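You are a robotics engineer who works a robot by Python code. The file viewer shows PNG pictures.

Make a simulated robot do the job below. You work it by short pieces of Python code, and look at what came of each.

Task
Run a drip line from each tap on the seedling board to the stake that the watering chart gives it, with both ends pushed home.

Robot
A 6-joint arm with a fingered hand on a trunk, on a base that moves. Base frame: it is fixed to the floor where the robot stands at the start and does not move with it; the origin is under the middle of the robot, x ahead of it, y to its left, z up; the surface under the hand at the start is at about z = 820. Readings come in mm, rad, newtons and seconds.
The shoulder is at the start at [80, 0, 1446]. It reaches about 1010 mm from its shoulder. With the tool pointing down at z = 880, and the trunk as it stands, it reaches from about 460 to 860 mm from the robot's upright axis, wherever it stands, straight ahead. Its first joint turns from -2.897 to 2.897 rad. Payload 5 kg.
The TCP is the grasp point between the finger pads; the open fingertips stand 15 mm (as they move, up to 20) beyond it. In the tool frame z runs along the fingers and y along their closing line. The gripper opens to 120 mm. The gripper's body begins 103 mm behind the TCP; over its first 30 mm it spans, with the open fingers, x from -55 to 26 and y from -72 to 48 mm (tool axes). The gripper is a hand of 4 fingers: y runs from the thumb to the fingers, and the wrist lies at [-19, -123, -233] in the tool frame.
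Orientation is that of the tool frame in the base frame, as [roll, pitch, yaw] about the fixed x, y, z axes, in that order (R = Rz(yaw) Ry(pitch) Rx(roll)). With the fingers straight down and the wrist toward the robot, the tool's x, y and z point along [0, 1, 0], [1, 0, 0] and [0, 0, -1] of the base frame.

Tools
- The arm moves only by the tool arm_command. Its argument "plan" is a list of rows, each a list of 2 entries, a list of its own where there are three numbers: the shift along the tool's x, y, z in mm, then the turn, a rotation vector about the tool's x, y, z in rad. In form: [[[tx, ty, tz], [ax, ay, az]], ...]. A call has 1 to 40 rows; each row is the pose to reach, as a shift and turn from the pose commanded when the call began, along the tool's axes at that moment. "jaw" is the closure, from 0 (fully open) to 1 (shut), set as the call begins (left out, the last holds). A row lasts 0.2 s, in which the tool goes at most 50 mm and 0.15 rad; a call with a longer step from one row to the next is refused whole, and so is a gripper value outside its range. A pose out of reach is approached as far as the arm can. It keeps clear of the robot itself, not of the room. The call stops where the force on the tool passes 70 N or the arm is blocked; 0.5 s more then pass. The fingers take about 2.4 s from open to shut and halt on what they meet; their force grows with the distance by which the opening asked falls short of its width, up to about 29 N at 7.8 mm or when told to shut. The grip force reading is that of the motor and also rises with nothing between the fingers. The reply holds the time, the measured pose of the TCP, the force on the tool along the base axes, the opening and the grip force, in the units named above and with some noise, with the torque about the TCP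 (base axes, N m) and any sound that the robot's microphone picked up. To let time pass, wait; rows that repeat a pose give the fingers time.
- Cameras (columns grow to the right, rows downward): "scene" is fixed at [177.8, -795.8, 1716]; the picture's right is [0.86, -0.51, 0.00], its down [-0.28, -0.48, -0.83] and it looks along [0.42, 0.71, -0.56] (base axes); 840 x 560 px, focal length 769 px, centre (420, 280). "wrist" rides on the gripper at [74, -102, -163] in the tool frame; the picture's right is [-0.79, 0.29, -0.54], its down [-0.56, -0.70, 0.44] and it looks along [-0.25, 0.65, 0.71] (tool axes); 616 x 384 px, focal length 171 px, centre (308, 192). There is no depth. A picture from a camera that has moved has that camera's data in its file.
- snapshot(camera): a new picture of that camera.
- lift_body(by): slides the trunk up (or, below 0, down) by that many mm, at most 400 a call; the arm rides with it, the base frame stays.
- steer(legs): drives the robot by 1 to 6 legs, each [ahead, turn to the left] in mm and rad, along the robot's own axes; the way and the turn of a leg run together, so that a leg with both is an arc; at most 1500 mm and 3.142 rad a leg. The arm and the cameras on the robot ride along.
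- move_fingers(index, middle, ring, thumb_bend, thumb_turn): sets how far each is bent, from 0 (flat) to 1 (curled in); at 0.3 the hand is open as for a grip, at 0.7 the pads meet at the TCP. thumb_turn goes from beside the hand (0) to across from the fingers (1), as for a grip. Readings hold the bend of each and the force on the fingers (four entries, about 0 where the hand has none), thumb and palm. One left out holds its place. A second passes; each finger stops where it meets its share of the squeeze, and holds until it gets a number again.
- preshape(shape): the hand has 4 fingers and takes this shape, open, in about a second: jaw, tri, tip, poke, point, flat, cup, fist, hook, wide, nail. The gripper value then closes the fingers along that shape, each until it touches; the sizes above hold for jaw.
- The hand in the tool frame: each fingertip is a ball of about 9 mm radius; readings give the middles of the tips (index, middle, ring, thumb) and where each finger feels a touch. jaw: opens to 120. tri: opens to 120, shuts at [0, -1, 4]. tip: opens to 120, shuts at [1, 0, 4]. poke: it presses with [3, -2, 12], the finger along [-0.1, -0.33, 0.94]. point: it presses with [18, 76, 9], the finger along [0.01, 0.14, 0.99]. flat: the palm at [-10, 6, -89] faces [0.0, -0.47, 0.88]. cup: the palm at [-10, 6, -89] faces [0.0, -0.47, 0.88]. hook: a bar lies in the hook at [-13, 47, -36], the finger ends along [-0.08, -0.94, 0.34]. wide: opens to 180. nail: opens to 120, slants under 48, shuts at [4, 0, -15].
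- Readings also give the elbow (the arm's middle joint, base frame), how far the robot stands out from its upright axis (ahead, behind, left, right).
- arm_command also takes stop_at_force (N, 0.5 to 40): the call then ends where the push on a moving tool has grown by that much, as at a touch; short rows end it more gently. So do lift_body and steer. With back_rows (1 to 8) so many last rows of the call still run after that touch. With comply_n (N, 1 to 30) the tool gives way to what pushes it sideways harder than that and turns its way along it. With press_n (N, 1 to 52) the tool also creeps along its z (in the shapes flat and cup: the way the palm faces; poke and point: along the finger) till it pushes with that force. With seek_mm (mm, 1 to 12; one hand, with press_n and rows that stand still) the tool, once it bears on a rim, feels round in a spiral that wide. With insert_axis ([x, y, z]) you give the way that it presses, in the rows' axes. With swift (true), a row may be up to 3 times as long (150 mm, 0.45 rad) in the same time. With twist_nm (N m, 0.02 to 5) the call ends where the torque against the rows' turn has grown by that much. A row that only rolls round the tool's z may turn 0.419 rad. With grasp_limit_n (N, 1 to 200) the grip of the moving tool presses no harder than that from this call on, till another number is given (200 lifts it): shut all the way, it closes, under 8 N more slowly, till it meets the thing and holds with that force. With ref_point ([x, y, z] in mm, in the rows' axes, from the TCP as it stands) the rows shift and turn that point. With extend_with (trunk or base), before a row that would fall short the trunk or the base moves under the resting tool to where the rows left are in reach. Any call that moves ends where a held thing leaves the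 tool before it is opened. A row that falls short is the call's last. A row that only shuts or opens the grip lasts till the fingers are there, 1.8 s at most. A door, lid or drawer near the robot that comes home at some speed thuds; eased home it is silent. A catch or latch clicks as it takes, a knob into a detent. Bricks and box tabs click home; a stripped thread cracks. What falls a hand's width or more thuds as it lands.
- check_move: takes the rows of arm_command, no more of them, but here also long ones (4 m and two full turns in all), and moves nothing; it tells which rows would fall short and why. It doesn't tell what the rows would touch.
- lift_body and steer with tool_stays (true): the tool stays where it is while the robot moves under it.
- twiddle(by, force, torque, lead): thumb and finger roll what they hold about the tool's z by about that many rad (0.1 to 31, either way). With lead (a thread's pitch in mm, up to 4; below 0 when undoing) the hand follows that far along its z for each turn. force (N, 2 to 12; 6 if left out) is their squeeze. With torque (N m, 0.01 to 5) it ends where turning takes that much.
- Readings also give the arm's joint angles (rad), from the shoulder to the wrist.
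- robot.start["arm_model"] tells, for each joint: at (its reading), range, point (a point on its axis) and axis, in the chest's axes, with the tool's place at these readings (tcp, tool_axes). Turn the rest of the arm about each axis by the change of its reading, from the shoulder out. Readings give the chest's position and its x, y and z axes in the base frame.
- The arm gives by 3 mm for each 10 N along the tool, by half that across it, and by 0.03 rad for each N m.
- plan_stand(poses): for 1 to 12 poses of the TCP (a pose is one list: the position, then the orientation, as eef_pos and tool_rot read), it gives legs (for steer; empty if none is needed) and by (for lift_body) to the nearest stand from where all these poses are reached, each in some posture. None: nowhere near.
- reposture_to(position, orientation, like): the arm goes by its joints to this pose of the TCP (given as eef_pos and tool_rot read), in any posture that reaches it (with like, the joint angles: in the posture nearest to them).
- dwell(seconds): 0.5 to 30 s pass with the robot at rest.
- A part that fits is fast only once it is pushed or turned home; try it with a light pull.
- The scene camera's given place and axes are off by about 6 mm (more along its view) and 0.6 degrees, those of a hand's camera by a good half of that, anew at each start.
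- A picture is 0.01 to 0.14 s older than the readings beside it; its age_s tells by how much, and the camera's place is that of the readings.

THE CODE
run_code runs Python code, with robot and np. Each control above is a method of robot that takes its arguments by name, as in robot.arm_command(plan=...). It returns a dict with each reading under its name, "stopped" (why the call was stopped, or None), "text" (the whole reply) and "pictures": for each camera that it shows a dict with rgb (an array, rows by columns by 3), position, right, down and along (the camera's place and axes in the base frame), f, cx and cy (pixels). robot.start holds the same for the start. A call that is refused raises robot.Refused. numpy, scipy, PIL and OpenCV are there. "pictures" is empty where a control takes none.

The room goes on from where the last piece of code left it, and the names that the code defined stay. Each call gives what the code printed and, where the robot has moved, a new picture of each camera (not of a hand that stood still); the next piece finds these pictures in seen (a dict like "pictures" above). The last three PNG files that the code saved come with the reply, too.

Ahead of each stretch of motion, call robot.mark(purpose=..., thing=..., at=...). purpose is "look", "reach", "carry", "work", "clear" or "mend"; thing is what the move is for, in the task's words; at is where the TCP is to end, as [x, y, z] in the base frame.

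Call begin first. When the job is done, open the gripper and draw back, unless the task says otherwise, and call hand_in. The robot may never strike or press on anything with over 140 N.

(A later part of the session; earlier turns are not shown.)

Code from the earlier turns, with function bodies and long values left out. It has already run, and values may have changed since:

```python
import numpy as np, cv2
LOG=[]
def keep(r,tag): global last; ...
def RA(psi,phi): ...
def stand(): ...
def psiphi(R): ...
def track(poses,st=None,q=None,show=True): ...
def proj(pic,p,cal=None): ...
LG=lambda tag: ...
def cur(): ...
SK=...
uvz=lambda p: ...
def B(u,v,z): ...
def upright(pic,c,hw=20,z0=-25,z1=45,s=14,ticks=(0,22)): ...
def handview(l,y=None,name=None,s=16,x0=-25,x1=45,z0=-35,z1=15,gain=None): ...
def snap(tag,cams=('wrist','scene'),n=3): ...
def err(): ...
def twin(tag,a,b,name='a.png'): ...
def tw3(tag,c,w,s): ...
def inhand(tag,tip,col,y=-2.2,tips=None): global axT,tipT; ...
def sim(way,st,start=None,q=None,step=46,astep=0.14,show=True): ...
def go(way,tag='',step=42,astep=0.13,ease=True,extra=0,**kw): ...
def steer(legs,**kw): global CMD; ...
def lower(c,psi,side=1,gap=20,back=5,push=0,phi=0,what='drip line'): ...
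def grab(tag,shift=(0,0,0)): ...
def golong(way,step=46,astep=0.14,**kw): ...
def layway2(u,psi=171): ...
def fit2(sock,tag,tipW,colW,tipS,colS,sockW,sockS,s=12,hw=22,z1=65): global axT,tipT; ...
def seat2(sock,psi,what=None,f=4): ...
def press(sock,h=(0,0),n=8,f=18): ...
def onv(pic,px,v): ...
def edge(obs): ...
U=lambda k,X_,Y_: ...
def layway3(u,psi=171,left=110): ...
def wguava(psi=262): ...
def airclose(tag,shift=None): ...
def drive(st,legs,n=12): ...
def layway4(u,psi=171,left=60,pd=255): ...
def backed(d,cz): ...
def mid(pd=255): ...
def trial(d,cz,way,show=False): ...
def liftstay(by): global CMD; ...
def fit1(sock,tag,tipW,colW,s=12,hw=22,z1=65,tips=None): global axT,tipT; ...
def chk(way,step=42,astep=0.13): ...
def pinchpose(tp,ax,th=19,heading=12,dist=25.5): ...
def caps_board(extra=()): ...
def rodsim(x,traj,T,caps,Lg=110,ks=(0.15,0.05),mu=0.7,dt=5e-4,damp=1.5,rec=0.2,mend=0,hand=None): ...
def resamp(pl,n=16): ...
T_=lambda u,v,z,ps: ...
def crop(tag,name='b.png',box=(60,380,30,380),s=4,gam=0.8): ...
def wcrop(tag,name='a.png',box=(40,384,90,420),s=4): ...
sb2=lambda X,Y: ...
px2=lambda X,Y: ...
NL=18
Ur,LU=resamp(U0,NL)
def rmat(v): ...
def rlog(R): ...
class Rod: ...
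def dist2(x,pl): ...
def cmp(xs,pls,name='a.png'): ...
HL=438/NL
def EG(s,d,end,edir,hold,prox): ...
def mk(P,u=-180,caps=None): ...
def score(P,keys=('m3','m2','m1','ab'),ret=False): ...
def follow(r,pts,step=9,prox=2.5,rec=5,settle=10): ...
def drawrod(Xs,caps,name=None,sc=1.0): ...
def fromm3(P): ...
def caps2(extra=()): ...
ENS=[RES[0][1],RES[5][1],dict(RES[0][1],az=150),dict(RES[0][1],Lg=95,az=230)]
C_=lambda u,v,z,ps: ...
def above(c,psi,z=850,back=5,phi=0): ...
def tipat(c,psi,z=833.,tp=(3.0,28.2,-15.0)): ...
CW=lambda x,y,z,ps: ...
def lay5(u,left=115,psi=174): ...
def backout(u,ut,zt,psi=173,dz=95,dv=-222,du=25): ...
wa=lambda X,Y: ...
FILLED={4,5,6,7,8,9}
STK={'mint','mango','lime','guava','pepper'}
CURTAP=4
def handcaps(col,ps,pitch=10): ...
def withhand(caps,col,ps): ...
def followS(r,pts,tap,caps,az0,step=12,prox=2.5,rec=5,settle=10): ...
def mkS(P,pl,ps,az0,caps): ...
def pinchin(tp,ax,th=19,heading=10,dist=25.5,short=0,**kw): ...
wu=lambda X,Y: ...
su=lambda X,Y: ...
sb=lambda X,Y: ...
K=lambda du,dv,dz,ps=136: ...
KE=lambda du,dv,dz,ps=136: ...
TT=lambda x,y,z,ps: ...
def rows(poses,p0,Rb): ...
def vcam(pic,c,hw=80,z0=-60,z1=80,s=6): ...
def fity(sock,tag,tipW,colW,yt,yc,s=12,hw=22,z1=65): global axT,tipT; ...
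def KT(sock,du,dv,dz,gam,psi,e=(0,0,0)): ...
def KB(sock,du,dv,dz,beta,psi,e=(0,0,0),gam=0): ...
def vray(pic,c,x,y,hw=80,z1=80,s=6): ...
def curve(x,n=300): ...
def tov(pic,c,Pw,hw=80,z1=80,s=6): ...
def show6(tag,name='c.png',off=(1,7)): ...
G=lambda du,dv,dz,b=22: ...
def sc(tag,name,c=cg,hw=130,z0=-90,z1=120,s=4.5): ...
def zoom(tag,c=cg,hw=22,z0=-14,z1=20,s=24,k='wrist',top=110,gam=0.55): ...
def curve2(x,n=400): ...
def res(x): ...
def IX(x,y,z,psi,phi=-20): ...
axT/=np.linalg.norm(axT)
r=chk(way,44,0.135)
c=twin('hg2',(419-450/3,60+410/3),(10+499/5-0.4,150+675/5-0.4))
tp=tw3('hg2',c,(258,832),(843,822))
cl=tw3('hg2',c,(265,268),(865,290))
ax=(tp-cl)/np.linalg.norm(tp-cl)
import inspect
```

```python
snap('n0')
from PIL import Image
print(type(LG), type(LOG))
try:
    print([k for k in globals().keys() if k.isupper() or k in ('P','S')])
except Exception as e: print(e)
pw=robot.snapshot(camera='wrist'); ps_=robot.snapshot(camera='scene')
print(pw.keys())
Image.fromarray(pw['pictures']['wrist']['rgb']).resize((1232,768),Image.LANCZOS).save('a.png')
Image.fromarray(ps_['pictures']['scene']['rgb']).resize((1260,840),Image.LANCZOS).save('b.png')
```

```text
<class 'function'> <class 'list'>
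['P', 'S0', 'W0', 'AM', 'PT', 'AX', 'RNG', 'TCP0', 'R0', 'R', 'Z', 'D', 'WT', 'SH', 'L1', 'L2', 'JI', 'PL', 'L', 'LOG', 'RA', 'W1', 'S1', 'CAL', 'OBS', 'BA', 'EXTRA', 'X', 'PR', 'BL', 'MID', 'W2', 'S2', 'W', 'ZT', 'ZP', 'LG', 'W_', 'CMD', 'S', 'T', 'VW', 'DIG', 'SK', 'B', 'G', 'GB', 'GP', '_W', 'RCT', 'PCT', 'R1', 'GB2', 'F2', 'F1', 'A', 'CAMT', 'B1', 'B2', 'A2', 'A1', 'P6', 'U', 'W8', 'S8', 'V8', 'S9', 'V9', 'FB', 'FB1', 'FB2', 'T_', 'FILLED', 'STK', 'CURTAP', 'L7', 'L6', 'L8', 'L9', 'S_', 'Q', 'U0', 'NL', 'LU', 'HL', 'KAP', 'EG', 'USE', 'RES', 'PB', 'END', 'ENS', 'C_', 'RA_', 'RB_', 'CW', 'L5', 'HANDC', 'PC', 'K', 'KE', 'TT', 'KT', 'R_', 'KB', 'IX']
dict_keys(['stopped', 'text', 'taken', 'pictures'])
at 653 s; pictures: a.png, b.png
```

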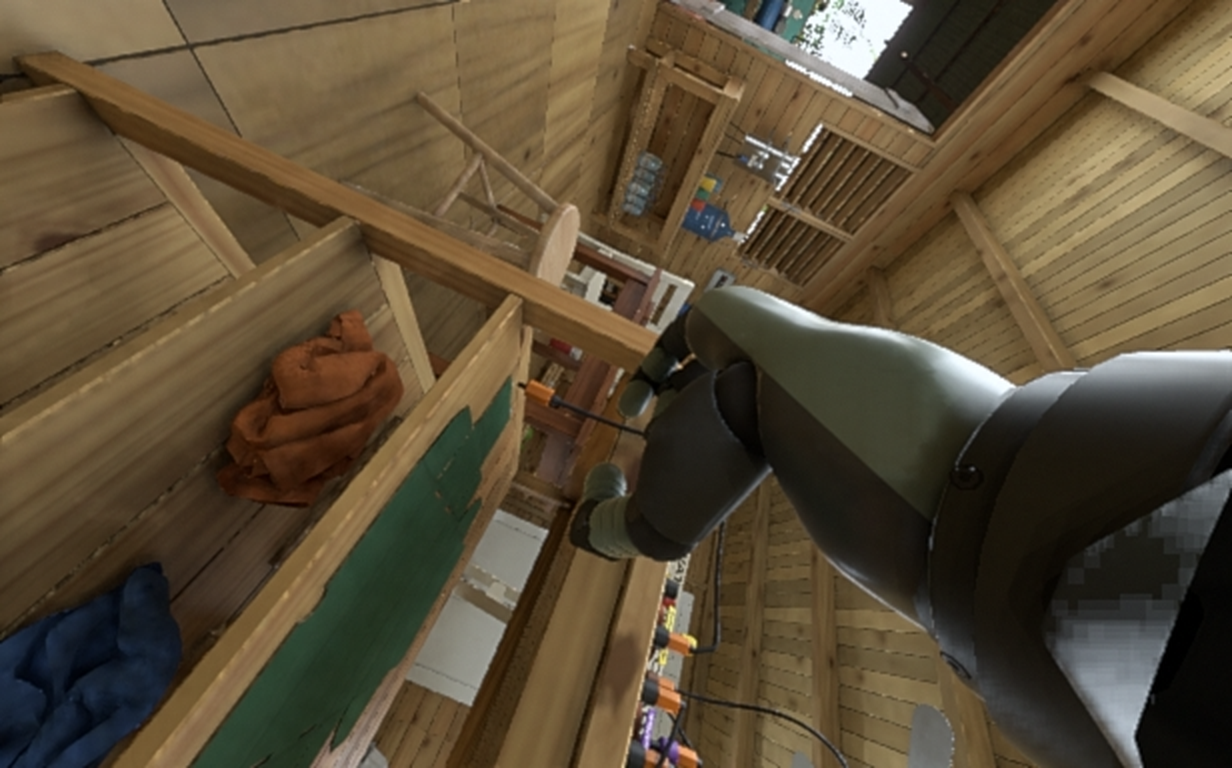

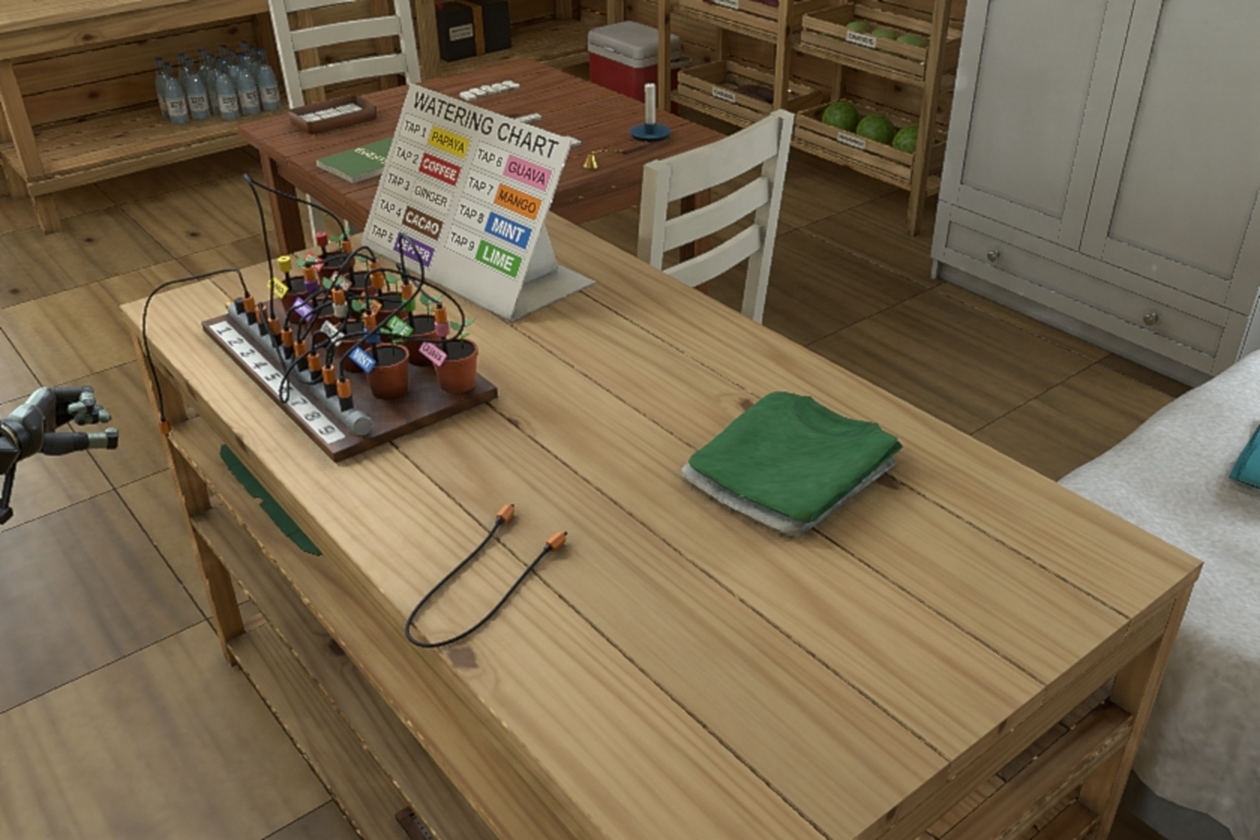

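```python
p,R=pinchpose(tp,ax,18,2,25.5)
print(uvz(p),psiphi(R), uvz(cur()[0]), err())
print([l['tag'] for l in LOG[-40:] if l.get('tag')])
```

```text
[-436.2 -128.7  668.2] (np.float64(181.9746715222302), np.float64(-70.35899484822379)) [-380.  -220.8  732. ] [ 1.9 -4.7 -3. ]
['t3a', 't3b', 't3c', 't3d', 'hg3', 'hg3b', 'hg3c', 'hg3d', 'abg', 'g1', 'g2', 'g3', 'g3b', 'g4', 'g5', 'g6', 'g7', 'g8', 'g8b', 'g9', 'g10', 'o3', 'fw', 'dL0', 'dL1', 'dR0', 'dR1', 'a2', 'a2b', 'g2L', 'up2', 'up2b', 'up2c', 't2a', 't2b', 't2c', 't2d', 't2e', 'hg2', 'n0']
at 653 s; pictures: none, as the robot has not moved
```

```python
p,R=pinchpose(tp,ax,18,2,25.5)
pre=p-30*R[:,2]-err()*0.7
way=[(pre,R)]
t=sim(way,stand());chk(way)
print(uvz(pre))
robot.mark(purpose='reach',thing='free end of drip line 2',at=[float(v) for v in p])
go(way,step=35)
snap('hg2b')
P_=LG('hg2b')['pics']
print(proj(P_['wrist'],c),proj(P_['scene'],c))
Image.fromarray(np.hstack([upright(P_[k],c,hw=20,z0=-30,z1=40,ticks=(0,)) for k in('wrist','scene')])).save('a.png')
```

```text
rows 4 margin 0.95 maxjump 0.15 elbow z 809 wrist z 775 end q [-1.01, 0.26, 0.0, 1.26, -1.06, -0.47, -0.22]
   clearance 201 [-341. -383.  775.]
every row is in reach
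fingertips at the last pose, as now bent (base frame): [[265.0, 986.0, 679.0], [232.0, 954.0, 707.0], [230.0, 949.0, 730.0], [266.0, 931.0, 679.0]]
[-442.5 -157.7  680.4]
rows 4 margin 0.94 maxjump 0.15 elbow z 809 wrist z 775 end q [-1.01, 0.26, 0.0, 1.26, -1.06, -0.47, -0.22]
t 654.3 pos [280.7 959.  676.8] psi,phi 182.0 -70.9 F [0.5, 0.6, 0.0] T [-0.01, 0.0, -0.01] w 35.6 gf 0.1 ff [0.0, 0.0, 0.1, 0.1, 0.0, 0.0] stopped None
  tips [2.8, 28.0, -14.7] [3.5, -28.0, -15.6] q [-1.004, 0.255, 0.0, 1.262, -1.08, -0.459, -0.213] chest z 1211.9
  | joints allow a turn about the tool's z of: [0.0, 0.0]
  err [ 2.2 -6.5 -3.6] [ 0.1 -0.6 -0.5]
[293.2 224.3] [109.2 284.3]
at 654 s; pictures: scene, wrist, a.png
```

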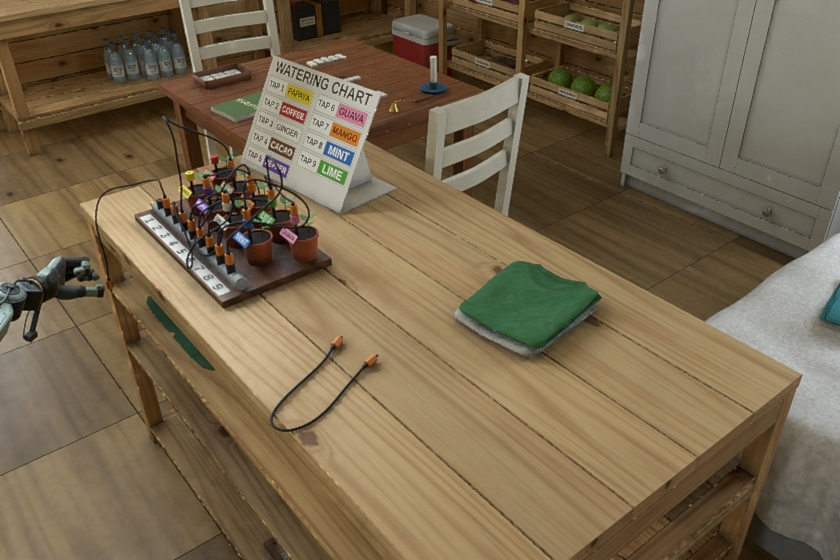

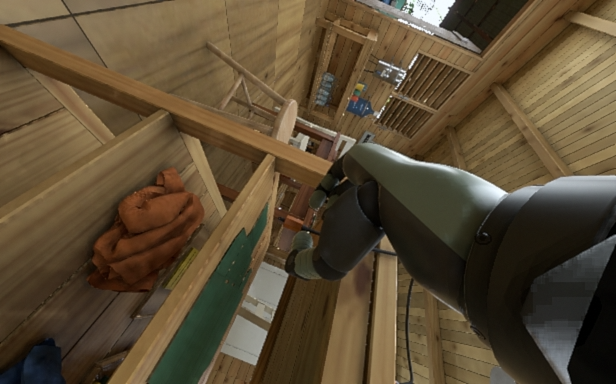

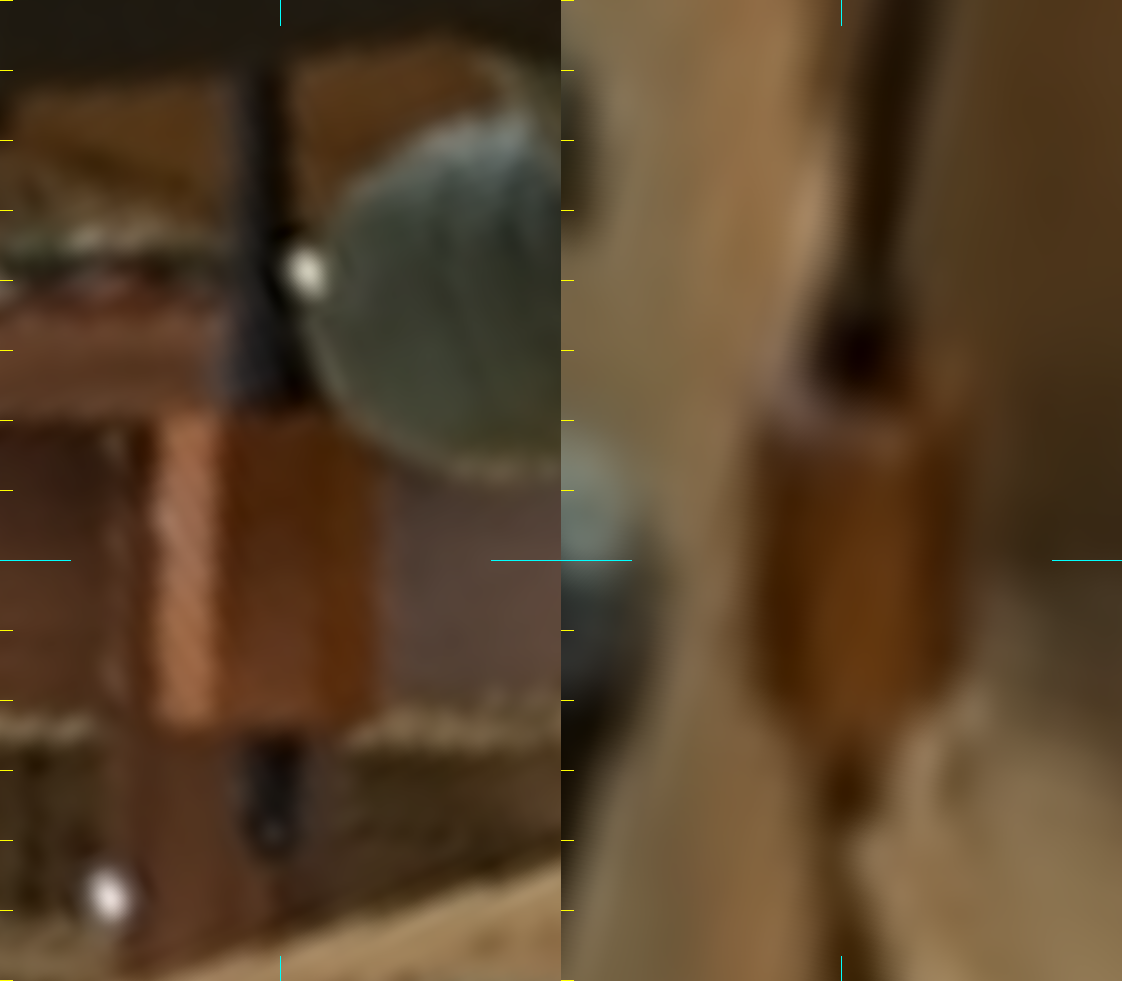

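```python
tp2=tw3('hg2b',c,(272,858),(851,858))
cl2=tw3('hg2b',c,(263,300),(862,300))
ax2=(tp2-cl2)/np.linalg.norm(tp2-cl2);print(np.round(ax2,3).tolist(),np.round(ax,3).tolist())
tp=tp2;ax=(ax+ax2);ax/=np.linalg.norm(ax)
pinchin(tp,ax,18,2,25.5,stop_at_force=3)
snap('hg2c')
handview(LG('hg2c'),y=-2.2,name='a.png')
P_=LG('hg2c')['pics']
Image.fromarray(np.hstack([upright(P_[k],c,hw=40,z0=-30,z1=40,s=7,ticks=(0,)) for k in('wrist','scene')])).save('b.png')
```

```text
[-435.5 -143.9  642.1] [array([-0.3,  0. ]), array([-0.1, -0. ])]
[-436.2 -143.1  681.9] [array([-0.6,  0.2]), array([-0.2, -0.2])]
[-0.015, -0.02, -1.0] [-0.029, 0.014, -0.999]
rows 3 margin 1.13 maxjump 0.05 elbow z 831 wrist z 765 end q [-0.97, 0.31, 0.0, 1.17, -1.11, -0.41, -0.19]
t 655.8 pos [308.8 961.  665.5] psi,phi 182.1 -70.9 F [0.1, 0.2, -0.1] T [0.01, -0.01, -0.02] w 35.6 gf 0.0 ff [0.1, 0.0, 0.1, 0.0, 0.0, 0.1] stopped None
  tips [2.8, 28.0, -14.7] [3.5, -28.0, -15.6] q [-0.955, 0.304, 0.0, 1.168, -1.1, -0.403, -0.206] chest z 1211.9
  | joints allow a turn about the tool's z of: [0.0, 0.0]
  err [ 3.  -5.4 -3.7] [ 0.1 -0.2 -0.6]
pinch point off (tool) [-0.9  1.6 -0.8]
hand view y -2.2 x=X/16+-25 z=Y/16+-35
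at 656 s; pictures: scene, wrist, a.png, b.png
```

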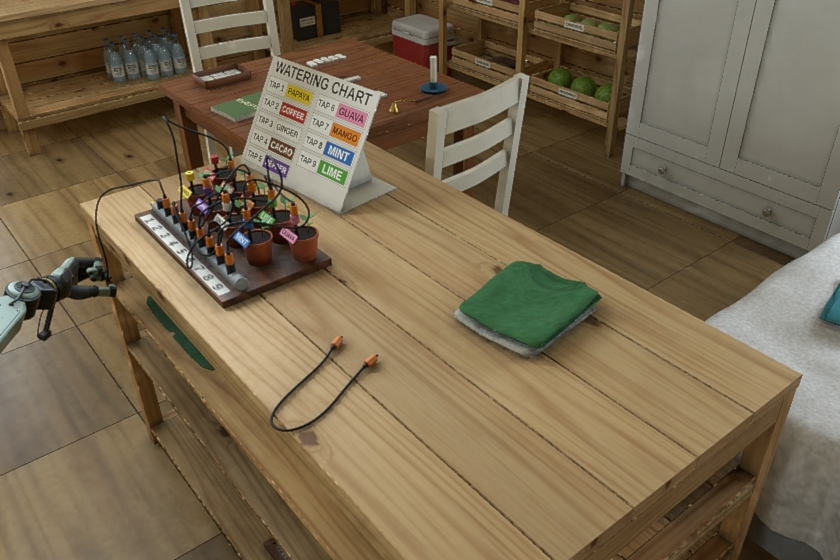

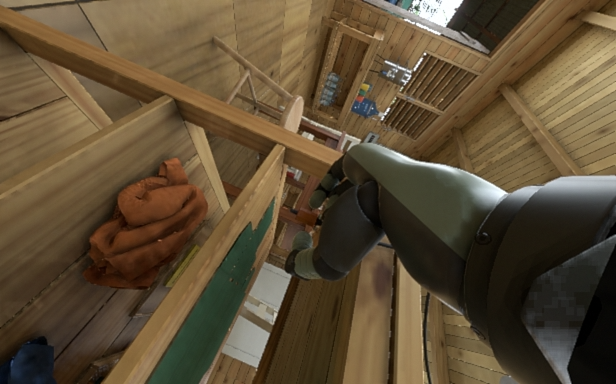

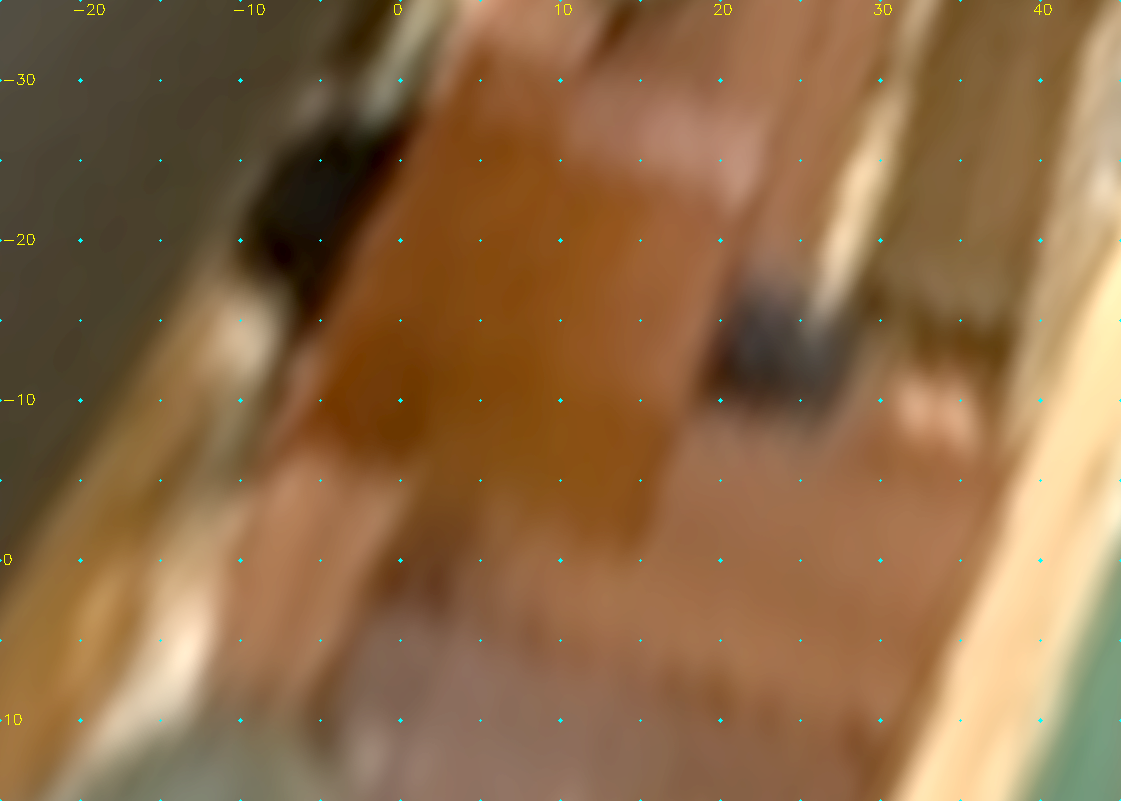

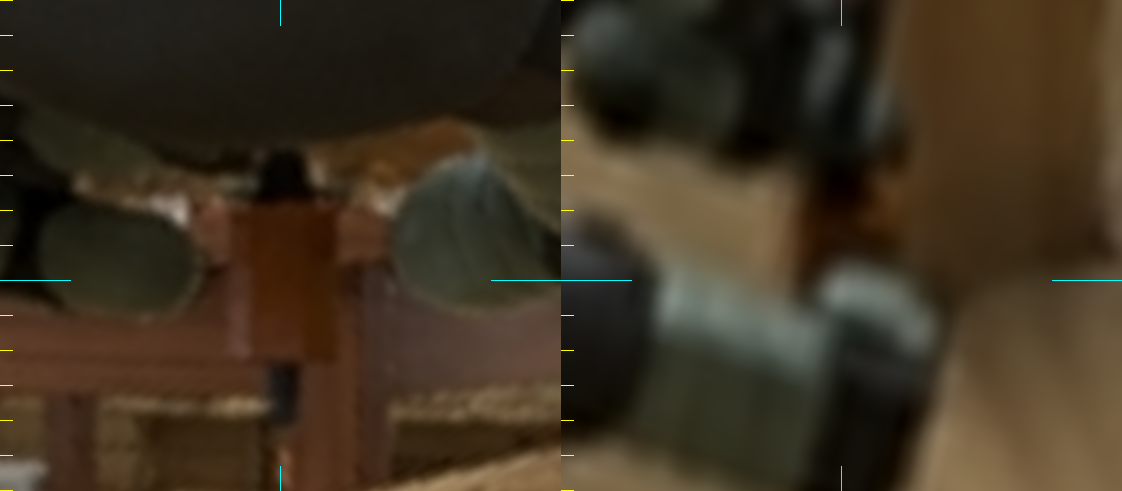

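```python
airclose('hg2d')
print(last['tips'] if 'tips' in last else LG('hg2d')['tips'])
P_=LG('hg2d')['pics']
Image.fromarray(upright(P_['wrist'],c,hw=30,z0=-30,z1=40,s=12,ticks=(0,))).save('b.png')
```

```text
t 657.7 pos [308.6 960.8 665.6] psi,phi 182.1 -70.9 F [-0.8, 0.0, 0.8] T [0.03, 0.04, 0.0] w 10.3 gf 6.7 ff [4.4, 0.1, 0.0, 0.0, 4.4, 0.0] stopped None
  tips [4.8, 11.7, -15.0] [3.5, -19.1, -16.4] q [-0.955, 0.302, 0.0, 1.169, -1.098, -0.403, -0.208] chest z 1211.9
  | mean force: [-0.2, -0.02, -0.09]
  | touch: [[4.0, 5.1, -15.4], -, -, [2.5, -10.7, -17.4]]
  | joints allow a turn about the tool's z of: [0.0, 0.0]
t 658.6 pos [308.6 960.8 665.6] psi,phi 182.1 -70.9 F [-0.9, -0.9, 0.6] T [-0.01, -0.02, 0.03] w 8.0 gf 28.8 ff [24.4, 0.0, 0.0, 0.1, 23.6, 0.0] stopped None
  tips [5.3, 11.2, -14.0] [1.8, -15.3, -17.6] q [-0.955, 0.302, 0.0, 1.169, -1.098, -0.403, -0.208] chest z 1211.9
  | mean force: [-0.07, -0.03, -0.09]
  | touch: [[4.8, 5.7, -14.2], -, -, [3.8, -8.2, -18.5]]
  | joints allow a turn about the tool's z of: [0.0, 0.0]
hand view y -2.2 x=X/16+-25 z=Y/16+-35
[[  5.3  11.2 -14. ]
 [-10.9  -3.3 -68.7]
 [-33.5  -5.4 -79.1]
 [  1.8 -15.3 -17.6]]
at 659 s; pictures: scene, wrist, a.png, b.png
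```

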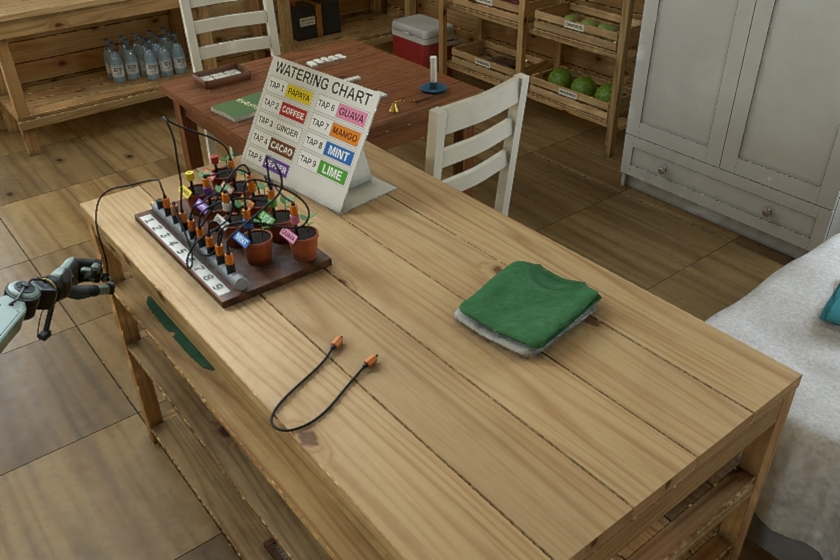

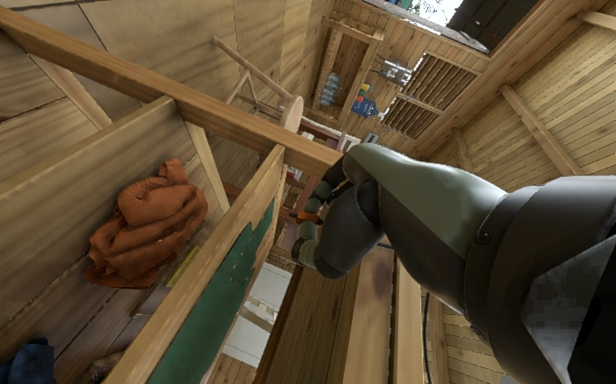

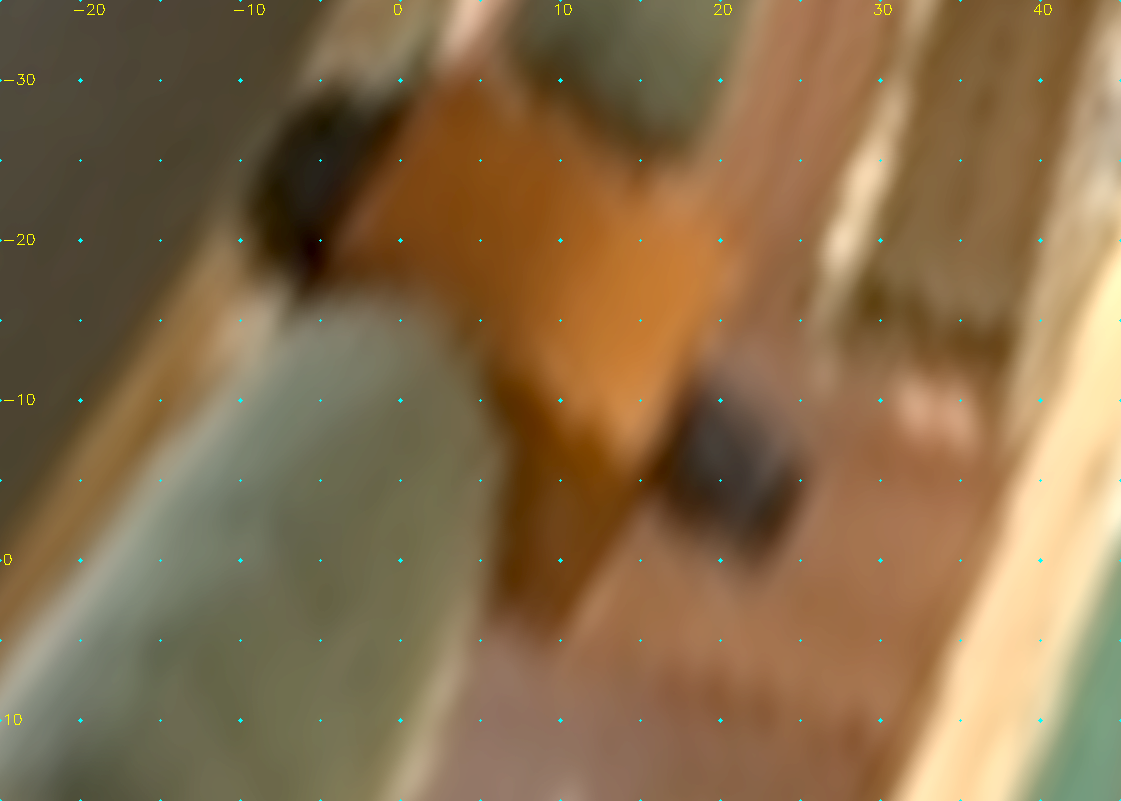

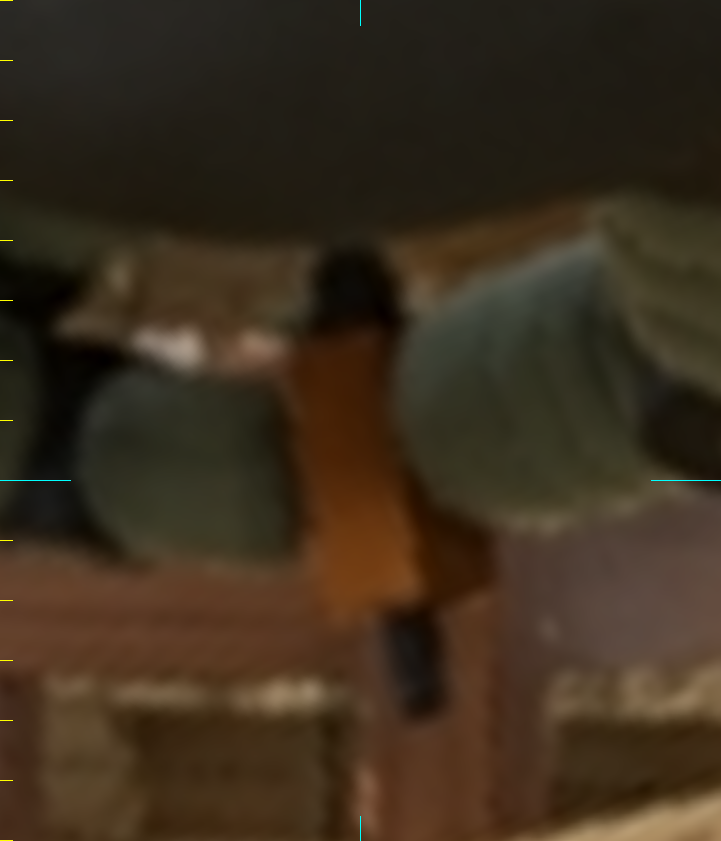

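```python
inhand('hg2d',(24.6,-2.0),(-6,-23.5))
print('in world',np.round(cur()[1]@axT,2).tolist())
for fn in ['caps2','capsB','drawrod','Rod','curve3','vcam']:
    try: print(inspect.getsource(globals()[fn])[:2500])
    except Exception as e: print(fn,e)
print(len(ENS),ENS[0]); print(FILLED, CURTAP, STK)
print({k:np.round(uvz(v),0).tolist() for k,v in SK.items()})
```

```text
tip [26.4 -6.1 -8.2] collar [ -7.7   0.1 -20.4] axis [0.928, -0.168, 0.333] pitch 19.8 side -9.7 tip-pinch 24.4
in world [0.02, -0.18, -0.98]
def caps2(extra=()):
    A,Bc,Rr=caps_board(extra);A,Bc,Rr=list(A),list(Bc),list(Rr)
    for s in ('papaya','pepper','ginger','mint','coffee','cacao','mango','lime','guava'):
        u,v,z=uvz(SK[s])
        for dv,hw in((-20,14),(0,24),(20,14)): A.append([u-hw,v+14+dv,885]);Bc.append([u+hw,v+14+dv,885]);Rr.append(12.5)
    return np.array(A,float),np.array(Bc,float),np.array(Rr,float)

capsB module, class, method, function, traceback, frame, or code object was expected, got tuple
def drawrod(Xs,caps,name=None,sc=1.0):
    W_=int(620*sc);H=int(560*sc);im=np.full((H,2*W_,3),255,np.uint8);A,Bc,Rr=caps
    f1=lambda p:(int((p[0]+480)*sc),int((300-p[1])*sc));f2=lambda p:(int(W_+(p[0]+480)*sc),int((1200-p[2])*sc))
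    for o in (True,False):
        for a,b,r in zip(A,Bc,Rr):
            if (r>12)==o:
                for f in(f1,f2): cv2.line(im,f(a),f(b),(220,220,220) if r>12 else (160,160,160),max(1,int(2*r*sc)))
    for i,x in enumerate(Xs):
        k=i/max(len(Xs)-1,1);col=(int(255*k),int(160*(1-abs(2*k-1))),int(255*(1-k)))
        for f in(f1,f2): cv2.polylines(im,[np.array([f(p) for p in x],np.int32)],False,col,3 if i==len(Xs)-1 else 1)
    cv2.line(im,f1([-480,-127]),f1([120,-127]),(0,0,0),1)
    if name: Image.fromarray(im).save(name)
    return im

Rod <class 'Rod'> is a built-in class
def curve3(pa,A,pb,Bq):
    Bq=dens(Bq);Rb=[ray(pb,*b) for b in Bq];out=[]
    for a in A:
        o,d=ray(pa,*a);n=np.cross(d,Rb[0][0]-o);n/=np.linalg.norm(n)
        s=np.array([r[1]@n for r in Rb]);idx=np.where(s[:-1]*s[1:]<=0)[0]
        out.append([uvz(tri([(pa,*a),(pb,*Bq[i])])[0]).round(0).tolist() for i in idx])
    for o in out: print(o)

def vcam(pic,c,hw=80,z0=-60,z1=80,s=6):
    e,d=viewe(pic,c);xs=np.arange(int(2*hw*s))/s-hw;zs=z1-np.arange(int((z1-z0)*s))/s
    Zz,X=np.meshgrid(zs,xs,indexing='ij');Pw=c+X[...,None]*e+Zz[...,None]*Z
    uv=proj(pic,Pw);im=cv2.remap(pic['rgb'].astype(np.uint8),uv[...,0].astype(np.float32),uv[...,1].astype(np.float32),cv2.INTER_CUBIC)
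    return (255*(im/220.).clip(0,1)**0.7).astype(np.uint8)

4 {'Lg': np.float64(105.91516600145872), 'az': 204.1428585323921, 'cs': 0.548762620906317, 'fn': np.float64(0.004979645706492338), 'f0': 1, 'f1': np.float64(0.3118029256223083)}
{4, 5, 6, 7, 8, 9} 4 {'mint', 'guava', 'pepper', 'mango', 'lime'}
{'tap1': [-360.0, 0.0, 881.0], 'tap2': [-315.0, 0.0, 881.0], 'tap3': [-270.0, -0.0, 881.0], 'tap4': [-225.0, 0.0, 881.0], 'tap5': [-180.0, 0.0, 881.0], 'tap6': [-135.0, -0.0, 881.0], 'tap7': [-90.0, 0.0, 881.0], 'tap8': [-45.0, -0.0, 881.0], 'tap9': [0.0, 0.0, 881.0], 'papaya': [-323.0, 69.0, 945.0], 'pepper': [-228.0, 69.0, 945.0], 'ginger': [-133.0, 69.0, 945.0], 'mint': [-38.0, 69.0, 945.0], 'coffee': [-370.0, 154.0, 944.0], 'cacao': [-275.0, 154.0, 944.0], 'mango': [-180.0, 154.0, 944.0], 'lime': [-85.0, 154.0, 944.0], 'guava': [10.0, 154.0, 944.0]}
at 659 s; pictures: none, as the robot has not moved
```

```python
import time
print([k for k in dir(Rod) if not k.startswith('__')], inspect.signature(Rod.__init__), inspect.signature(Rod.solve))
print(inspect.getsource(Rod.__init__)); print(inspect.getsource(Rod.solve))
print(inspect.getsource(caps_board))
print(ENS)
r=mk(ENS[0],u=-315);print(r.pts().round(0).tolist())
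```

```text
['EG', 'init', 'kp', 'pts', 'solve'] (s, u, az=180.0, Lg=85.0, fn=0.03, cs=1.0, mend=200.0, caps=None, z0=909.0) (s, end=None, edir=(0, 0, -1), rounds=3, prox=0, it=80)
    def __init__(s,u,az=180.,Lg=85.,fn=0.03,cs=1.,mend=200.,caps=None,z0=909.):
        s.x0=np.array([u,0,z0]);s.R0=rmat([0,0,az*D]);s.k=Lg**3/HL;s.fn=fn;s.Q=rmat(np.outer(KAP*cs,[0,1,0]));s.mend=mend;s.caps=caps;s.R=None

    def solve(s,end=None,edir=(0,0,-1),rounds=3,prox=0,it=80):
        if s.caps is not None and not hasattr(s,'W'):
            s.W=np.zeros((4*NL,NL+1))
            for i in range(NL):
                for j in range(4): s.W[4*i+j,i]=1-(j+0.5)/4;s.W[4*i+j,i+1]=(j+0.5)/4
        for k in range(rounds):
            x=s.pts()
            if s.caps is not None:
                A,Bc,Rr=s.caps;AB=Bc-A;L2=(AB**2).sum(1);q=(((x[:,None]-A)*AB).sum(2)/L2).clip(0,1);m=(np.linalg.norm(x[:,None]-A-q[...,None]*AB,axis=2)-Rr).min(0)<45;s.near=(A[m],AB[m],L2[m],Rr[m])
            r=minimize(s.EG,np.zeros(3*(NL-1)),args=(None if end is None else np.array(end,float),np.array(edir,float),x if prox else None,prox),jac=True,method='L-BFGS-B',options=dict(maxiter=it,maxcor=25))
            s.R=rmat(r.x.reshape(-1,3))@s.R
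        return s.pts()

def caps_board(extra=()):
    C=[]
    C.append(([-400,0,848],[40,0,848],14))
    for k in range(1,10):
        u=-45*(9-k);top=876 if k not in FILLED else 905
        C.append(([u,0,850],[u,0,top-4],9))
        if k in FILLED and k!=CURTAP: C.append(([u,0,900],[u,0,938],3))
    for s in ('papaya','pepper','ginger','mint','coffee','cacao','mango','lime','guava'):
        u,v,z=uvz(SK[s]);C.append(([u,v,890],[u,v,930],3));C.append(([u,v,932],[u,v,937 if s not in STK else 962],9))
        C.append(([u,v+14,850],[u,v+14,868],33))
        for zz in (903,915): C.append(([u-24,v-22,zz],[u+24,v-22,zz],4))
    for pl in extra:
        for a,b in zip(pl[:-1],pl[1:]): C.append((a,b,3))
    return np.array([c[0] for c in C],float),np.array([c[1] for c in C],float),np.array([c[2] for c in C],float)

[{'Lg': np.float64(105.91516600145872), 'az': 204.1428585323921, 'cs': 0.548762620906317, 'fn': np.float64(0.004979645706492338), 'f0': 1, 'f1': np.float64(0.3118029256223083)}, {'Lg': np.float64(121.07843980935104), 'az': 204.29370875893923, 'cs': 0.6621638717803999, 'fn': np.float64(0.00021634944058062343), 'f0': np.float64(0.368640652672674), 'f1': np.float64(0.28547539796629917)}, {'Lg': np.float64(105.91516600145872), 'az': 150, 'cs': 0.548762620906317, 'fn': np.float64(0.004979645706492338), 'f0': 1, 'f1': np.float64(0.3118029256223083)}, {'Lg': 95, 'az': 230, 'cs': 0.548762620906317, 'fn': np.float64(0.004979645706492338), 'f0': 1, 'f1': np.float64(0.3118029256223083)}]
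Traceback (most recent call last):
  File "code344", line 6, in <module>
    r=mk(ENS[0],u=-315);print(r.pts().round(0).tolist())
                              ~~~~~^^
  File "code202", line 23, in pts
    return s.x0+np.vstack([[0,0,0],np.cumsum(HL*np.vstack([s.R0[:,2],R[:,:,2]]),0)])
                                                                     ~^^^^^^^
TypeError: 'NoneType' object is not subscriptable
at 659 s; pictures: none, as the robot has not moved
```

```python
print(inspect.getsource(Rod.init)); print(NL,HL,LU)
S_pic=LG('hg2d')['pics'] if 'scene' in LG('hg2d')['pics'] else LG('hg2c')['pics']
Image.fromarray(vcam(S_pic['scene'],B(-370,-60,880),hw=170,z0=-240,z1=260,s=2.2)).save('a.png')
# project test points
for q in [(-315,0,909),(-322,0,950),(-380,-60,950),(-420,-125,860),(-435,-143,700)]:
    print(q,proj(S_pic['scene'],B(*q)))
```

```text
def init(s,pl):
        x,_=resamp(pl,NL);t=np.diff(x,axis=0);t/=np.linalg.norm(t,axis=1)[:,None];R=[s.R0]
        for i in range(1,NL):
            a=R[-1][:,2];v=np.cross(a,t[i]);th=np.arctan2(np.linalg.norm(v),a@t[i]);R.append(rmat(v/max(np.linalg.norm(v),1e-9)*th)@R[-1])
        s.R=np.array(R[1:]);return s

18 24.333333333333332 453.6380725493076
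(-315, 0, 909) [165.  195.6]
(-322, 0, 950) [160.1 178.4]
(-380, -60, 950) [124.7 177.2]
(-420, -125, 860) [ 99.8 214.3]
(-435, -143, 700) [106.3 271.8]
at 659 s; pictures: a.png
```

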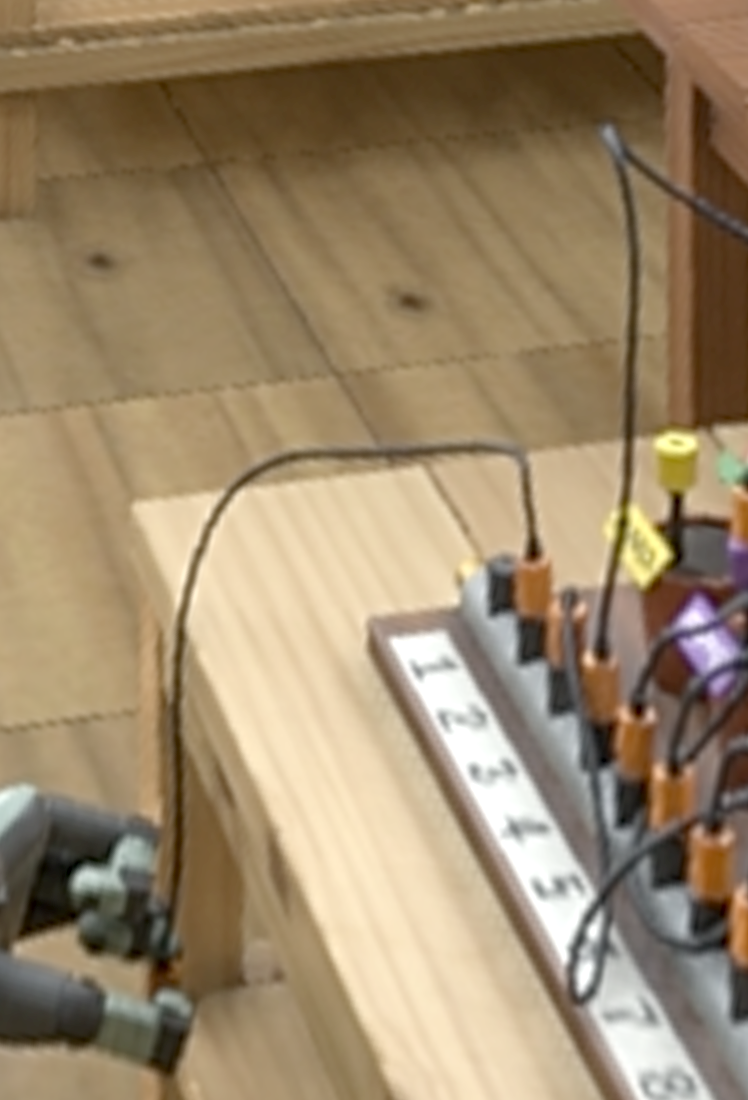

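```python
FILLED={2,3,4,5,6,7,8,9};CURTAP=2;STK={'mint','guava','pepper','mango','lime','cacao','ginger'}
pl0=np.array([(-315,0,909),(-318,0,948),(-370,-45,945),(-410,-100,915),(-428,-135,850),(-435,-143,760),(-436,-143,684)],float)
cp=caps2()
def trial(pts,Ps=ENS):
    outs=[]
    for P_ in Ps:
        r=mk(P_,u=-315,caps=cp).init(pl0)
        for k in range(3): r.solve(pl0[-1],rounds=2,prox=2.5,it=25)
        outs.append(follow(r,pts,step=14))
    return outs
t0=time.time()
wayA=[(-440,-195,700),(-400,-205,900),(-340,-120,1050),(-345,30,1130),(-370,170,1090),(-370,154,985)]
oA=trial(wayA)
print(time.time()-t0)
ims=[drawrod(o,cp,sc=0.5) for o in oA]
Image.fromarray(np.vstack([np.hstack(ims[:2]),np.hstack(ims[2:])])).save('a.png')
for o in oA: print(o[-1][::2].round(0).tolist())
```

```text
21.03385090827942
[[-315.0, 0.0, 909.0], [-318.0, 12.0, 954.0], [-332.0, 55.0, 938.0], [-345.0, 87.0, 904.0], [-357.0, 107.0, 861.0], [-392.0, 125.0, 836.0], [-427.0, 143.0, 862.0], [-429.0, 154.0, 909.0], [-404.0, 156.0, 950.0], [-371.0, 155.0, 986.0]]
[[-315.0, 0.0, 909.0], [-321.0, 20.0, 947.0], [-336.0, 61.0, 927.0], [-348.0, 93.0, 893.0], [-362.0, 113.0, 851.0], [-404.0, 121.0, 834.0], [-436.0, 127.0, 869.0], [-433.0, 136.0, 916.0], [-405.0, 145.0, 955.0], [-371.0, 154.0, 987.0]]
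[[-315.0, 0.0, 909.0], [-309.0, 7.0, 956.0], [-282.0, 43.0, 938.0], [-266.0, 67.0, 899.0], [-264.0, 87.0, 855.0], [-295.0, 112.0, 832.0], [-337.0, 126.0, 851.0], [-363.0, 135.0, 891.0], [-372.0, 143.0, 938.0], [-371.0, 154.0, 985.0]]
[[-315.0, 0.0, 909.0], [-317.0, 12.0, 955.0], [-335.0, 48.0, 928.0], [-353.0, 64.0, 886.0], [-378.0, 72.0, 846.0], [-416.0, 95.0, 834.0], [-435.0, 128.0, 864.0], [-426.0, 149.0, 906.0], [-400.0, 155.0, 947.0], [-370.0, 155.0, 985.0]]
at 659 s; pictures: a.png
```

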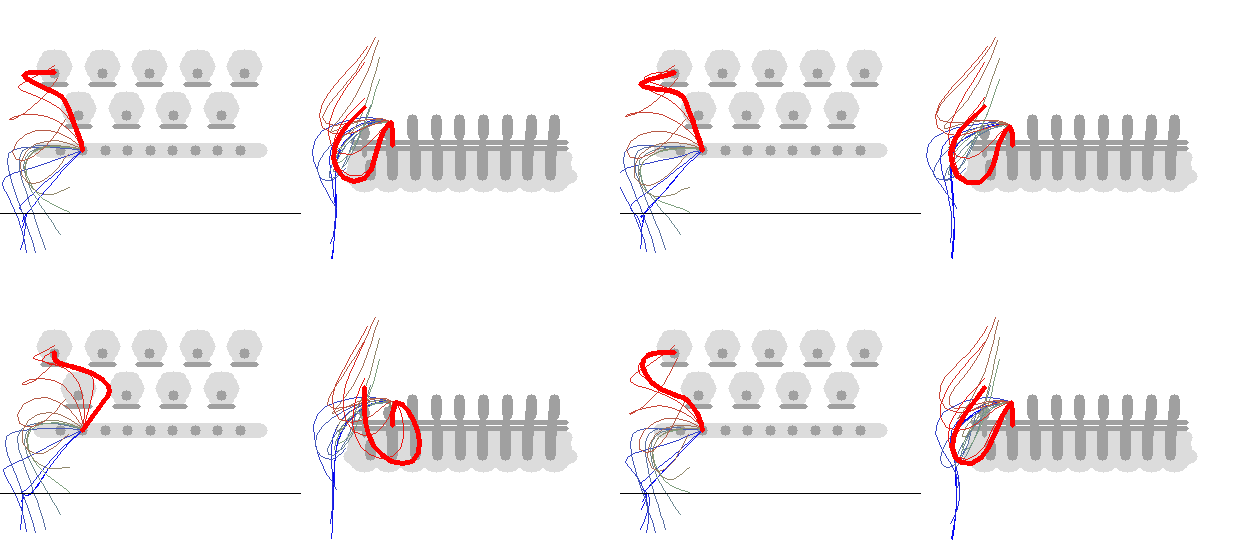

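```python
res={}
for nm,w in dict(B=[(-440,-195,700),(-400,-205,900),(-350,-120,1050),(-385,10,1090),(-425,130,1070),(-385,160,1020),(-370,154,985)],
                 C=[(-440,-195,700),(-410,-205,900),(-370,-120,1020),(-370,10,1050),(-380,120,1045),(-370,154,1020),(-370,154,985)]).items():
    res[nm]=trial(w)
    print(nm)
    for o in res[nm]: print(o[-1][::2].round(0).astype(int).tolist())
ims=[[drawrod(o,cp,sc=0.5) for o in res[n]] for n in res]
Image.fromarray(np.vstack([np.hstack([ims[0][i],ims[1][i]]) for i in range(4)])).save('a.png')
```

```text
B
[[-315, 0, 909], [-317, 11, 955], [-333, 49, 930], [-350, 68, 889], [-372, 78, 847], [-412, 97, 834], [-436, 123, 866], [-429, 143, 909], [-403, 151, 949], [-370, 155, 986]]
[[-315, 0, 909], [-320, 20, 947], [-337, 54, 918], [-357, 72, 878], [-386, 79, 839], [-431, 88, 839], [-448, 106, 879], [-435, 125, 921], [-404, 141, 956], [-370, 155, 987]]
[[-315, 0, 909], [-317, 12, 955], [-330, 55, 939], [-343, 87, 905], [-357, 106, 862], [-396, 112, 838], [-432, 119, 867], [-432, 131, 914], [-405, 143, 953], [-371, 154, 985]]
[[-315, 0, 909], [-317, 12, 955], [-335, 48, 928], [-353, 64, 886], [-378, 72, 846], [-417, 94, 835], [-436, 126, 864], [-426, 147, 906], [-400, 154, 947], [-370, 155, 985]]
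C
[[-315, 0, 909], [-317, 11, 955], [-333, 49, 930], [-350, 68, 889], [-372, 77, 847], [-413, 96, 835], [-437, 122, 866], [-429, 141, 910], [-403, 150, 950], [-370, 155, 986]]
[[-315, 0, 909], [-320, 20, 947], [-338, 54, 918], [-357, 72, 877], [-386, 78, 839], [-431, 87, 839], [-448, 105, 879], [-434, 124, 922], [-404, 140, 956], [-370, 155, 987]]
[[-315, 0, 909], [-317, 12, 955], [-330, 55, 939], [-343, 87, 905], [-357, 106, 862], [-397, 109, 839], [-433, 114, 869], [-431, 126, 915], [-405, 140, 953], [-371, 154, 985]]
[[-315, 0, 909], [-317, 12, 955], [-335, 48, 928], [-353, 63, 886], [-378, 70, 845], [-418, 92, 835], [-437, 124, 865], [-427, 145, 907], [-400, 153, 947], [-370, 155, 985]]
at 659 s; pictures: a.png
```

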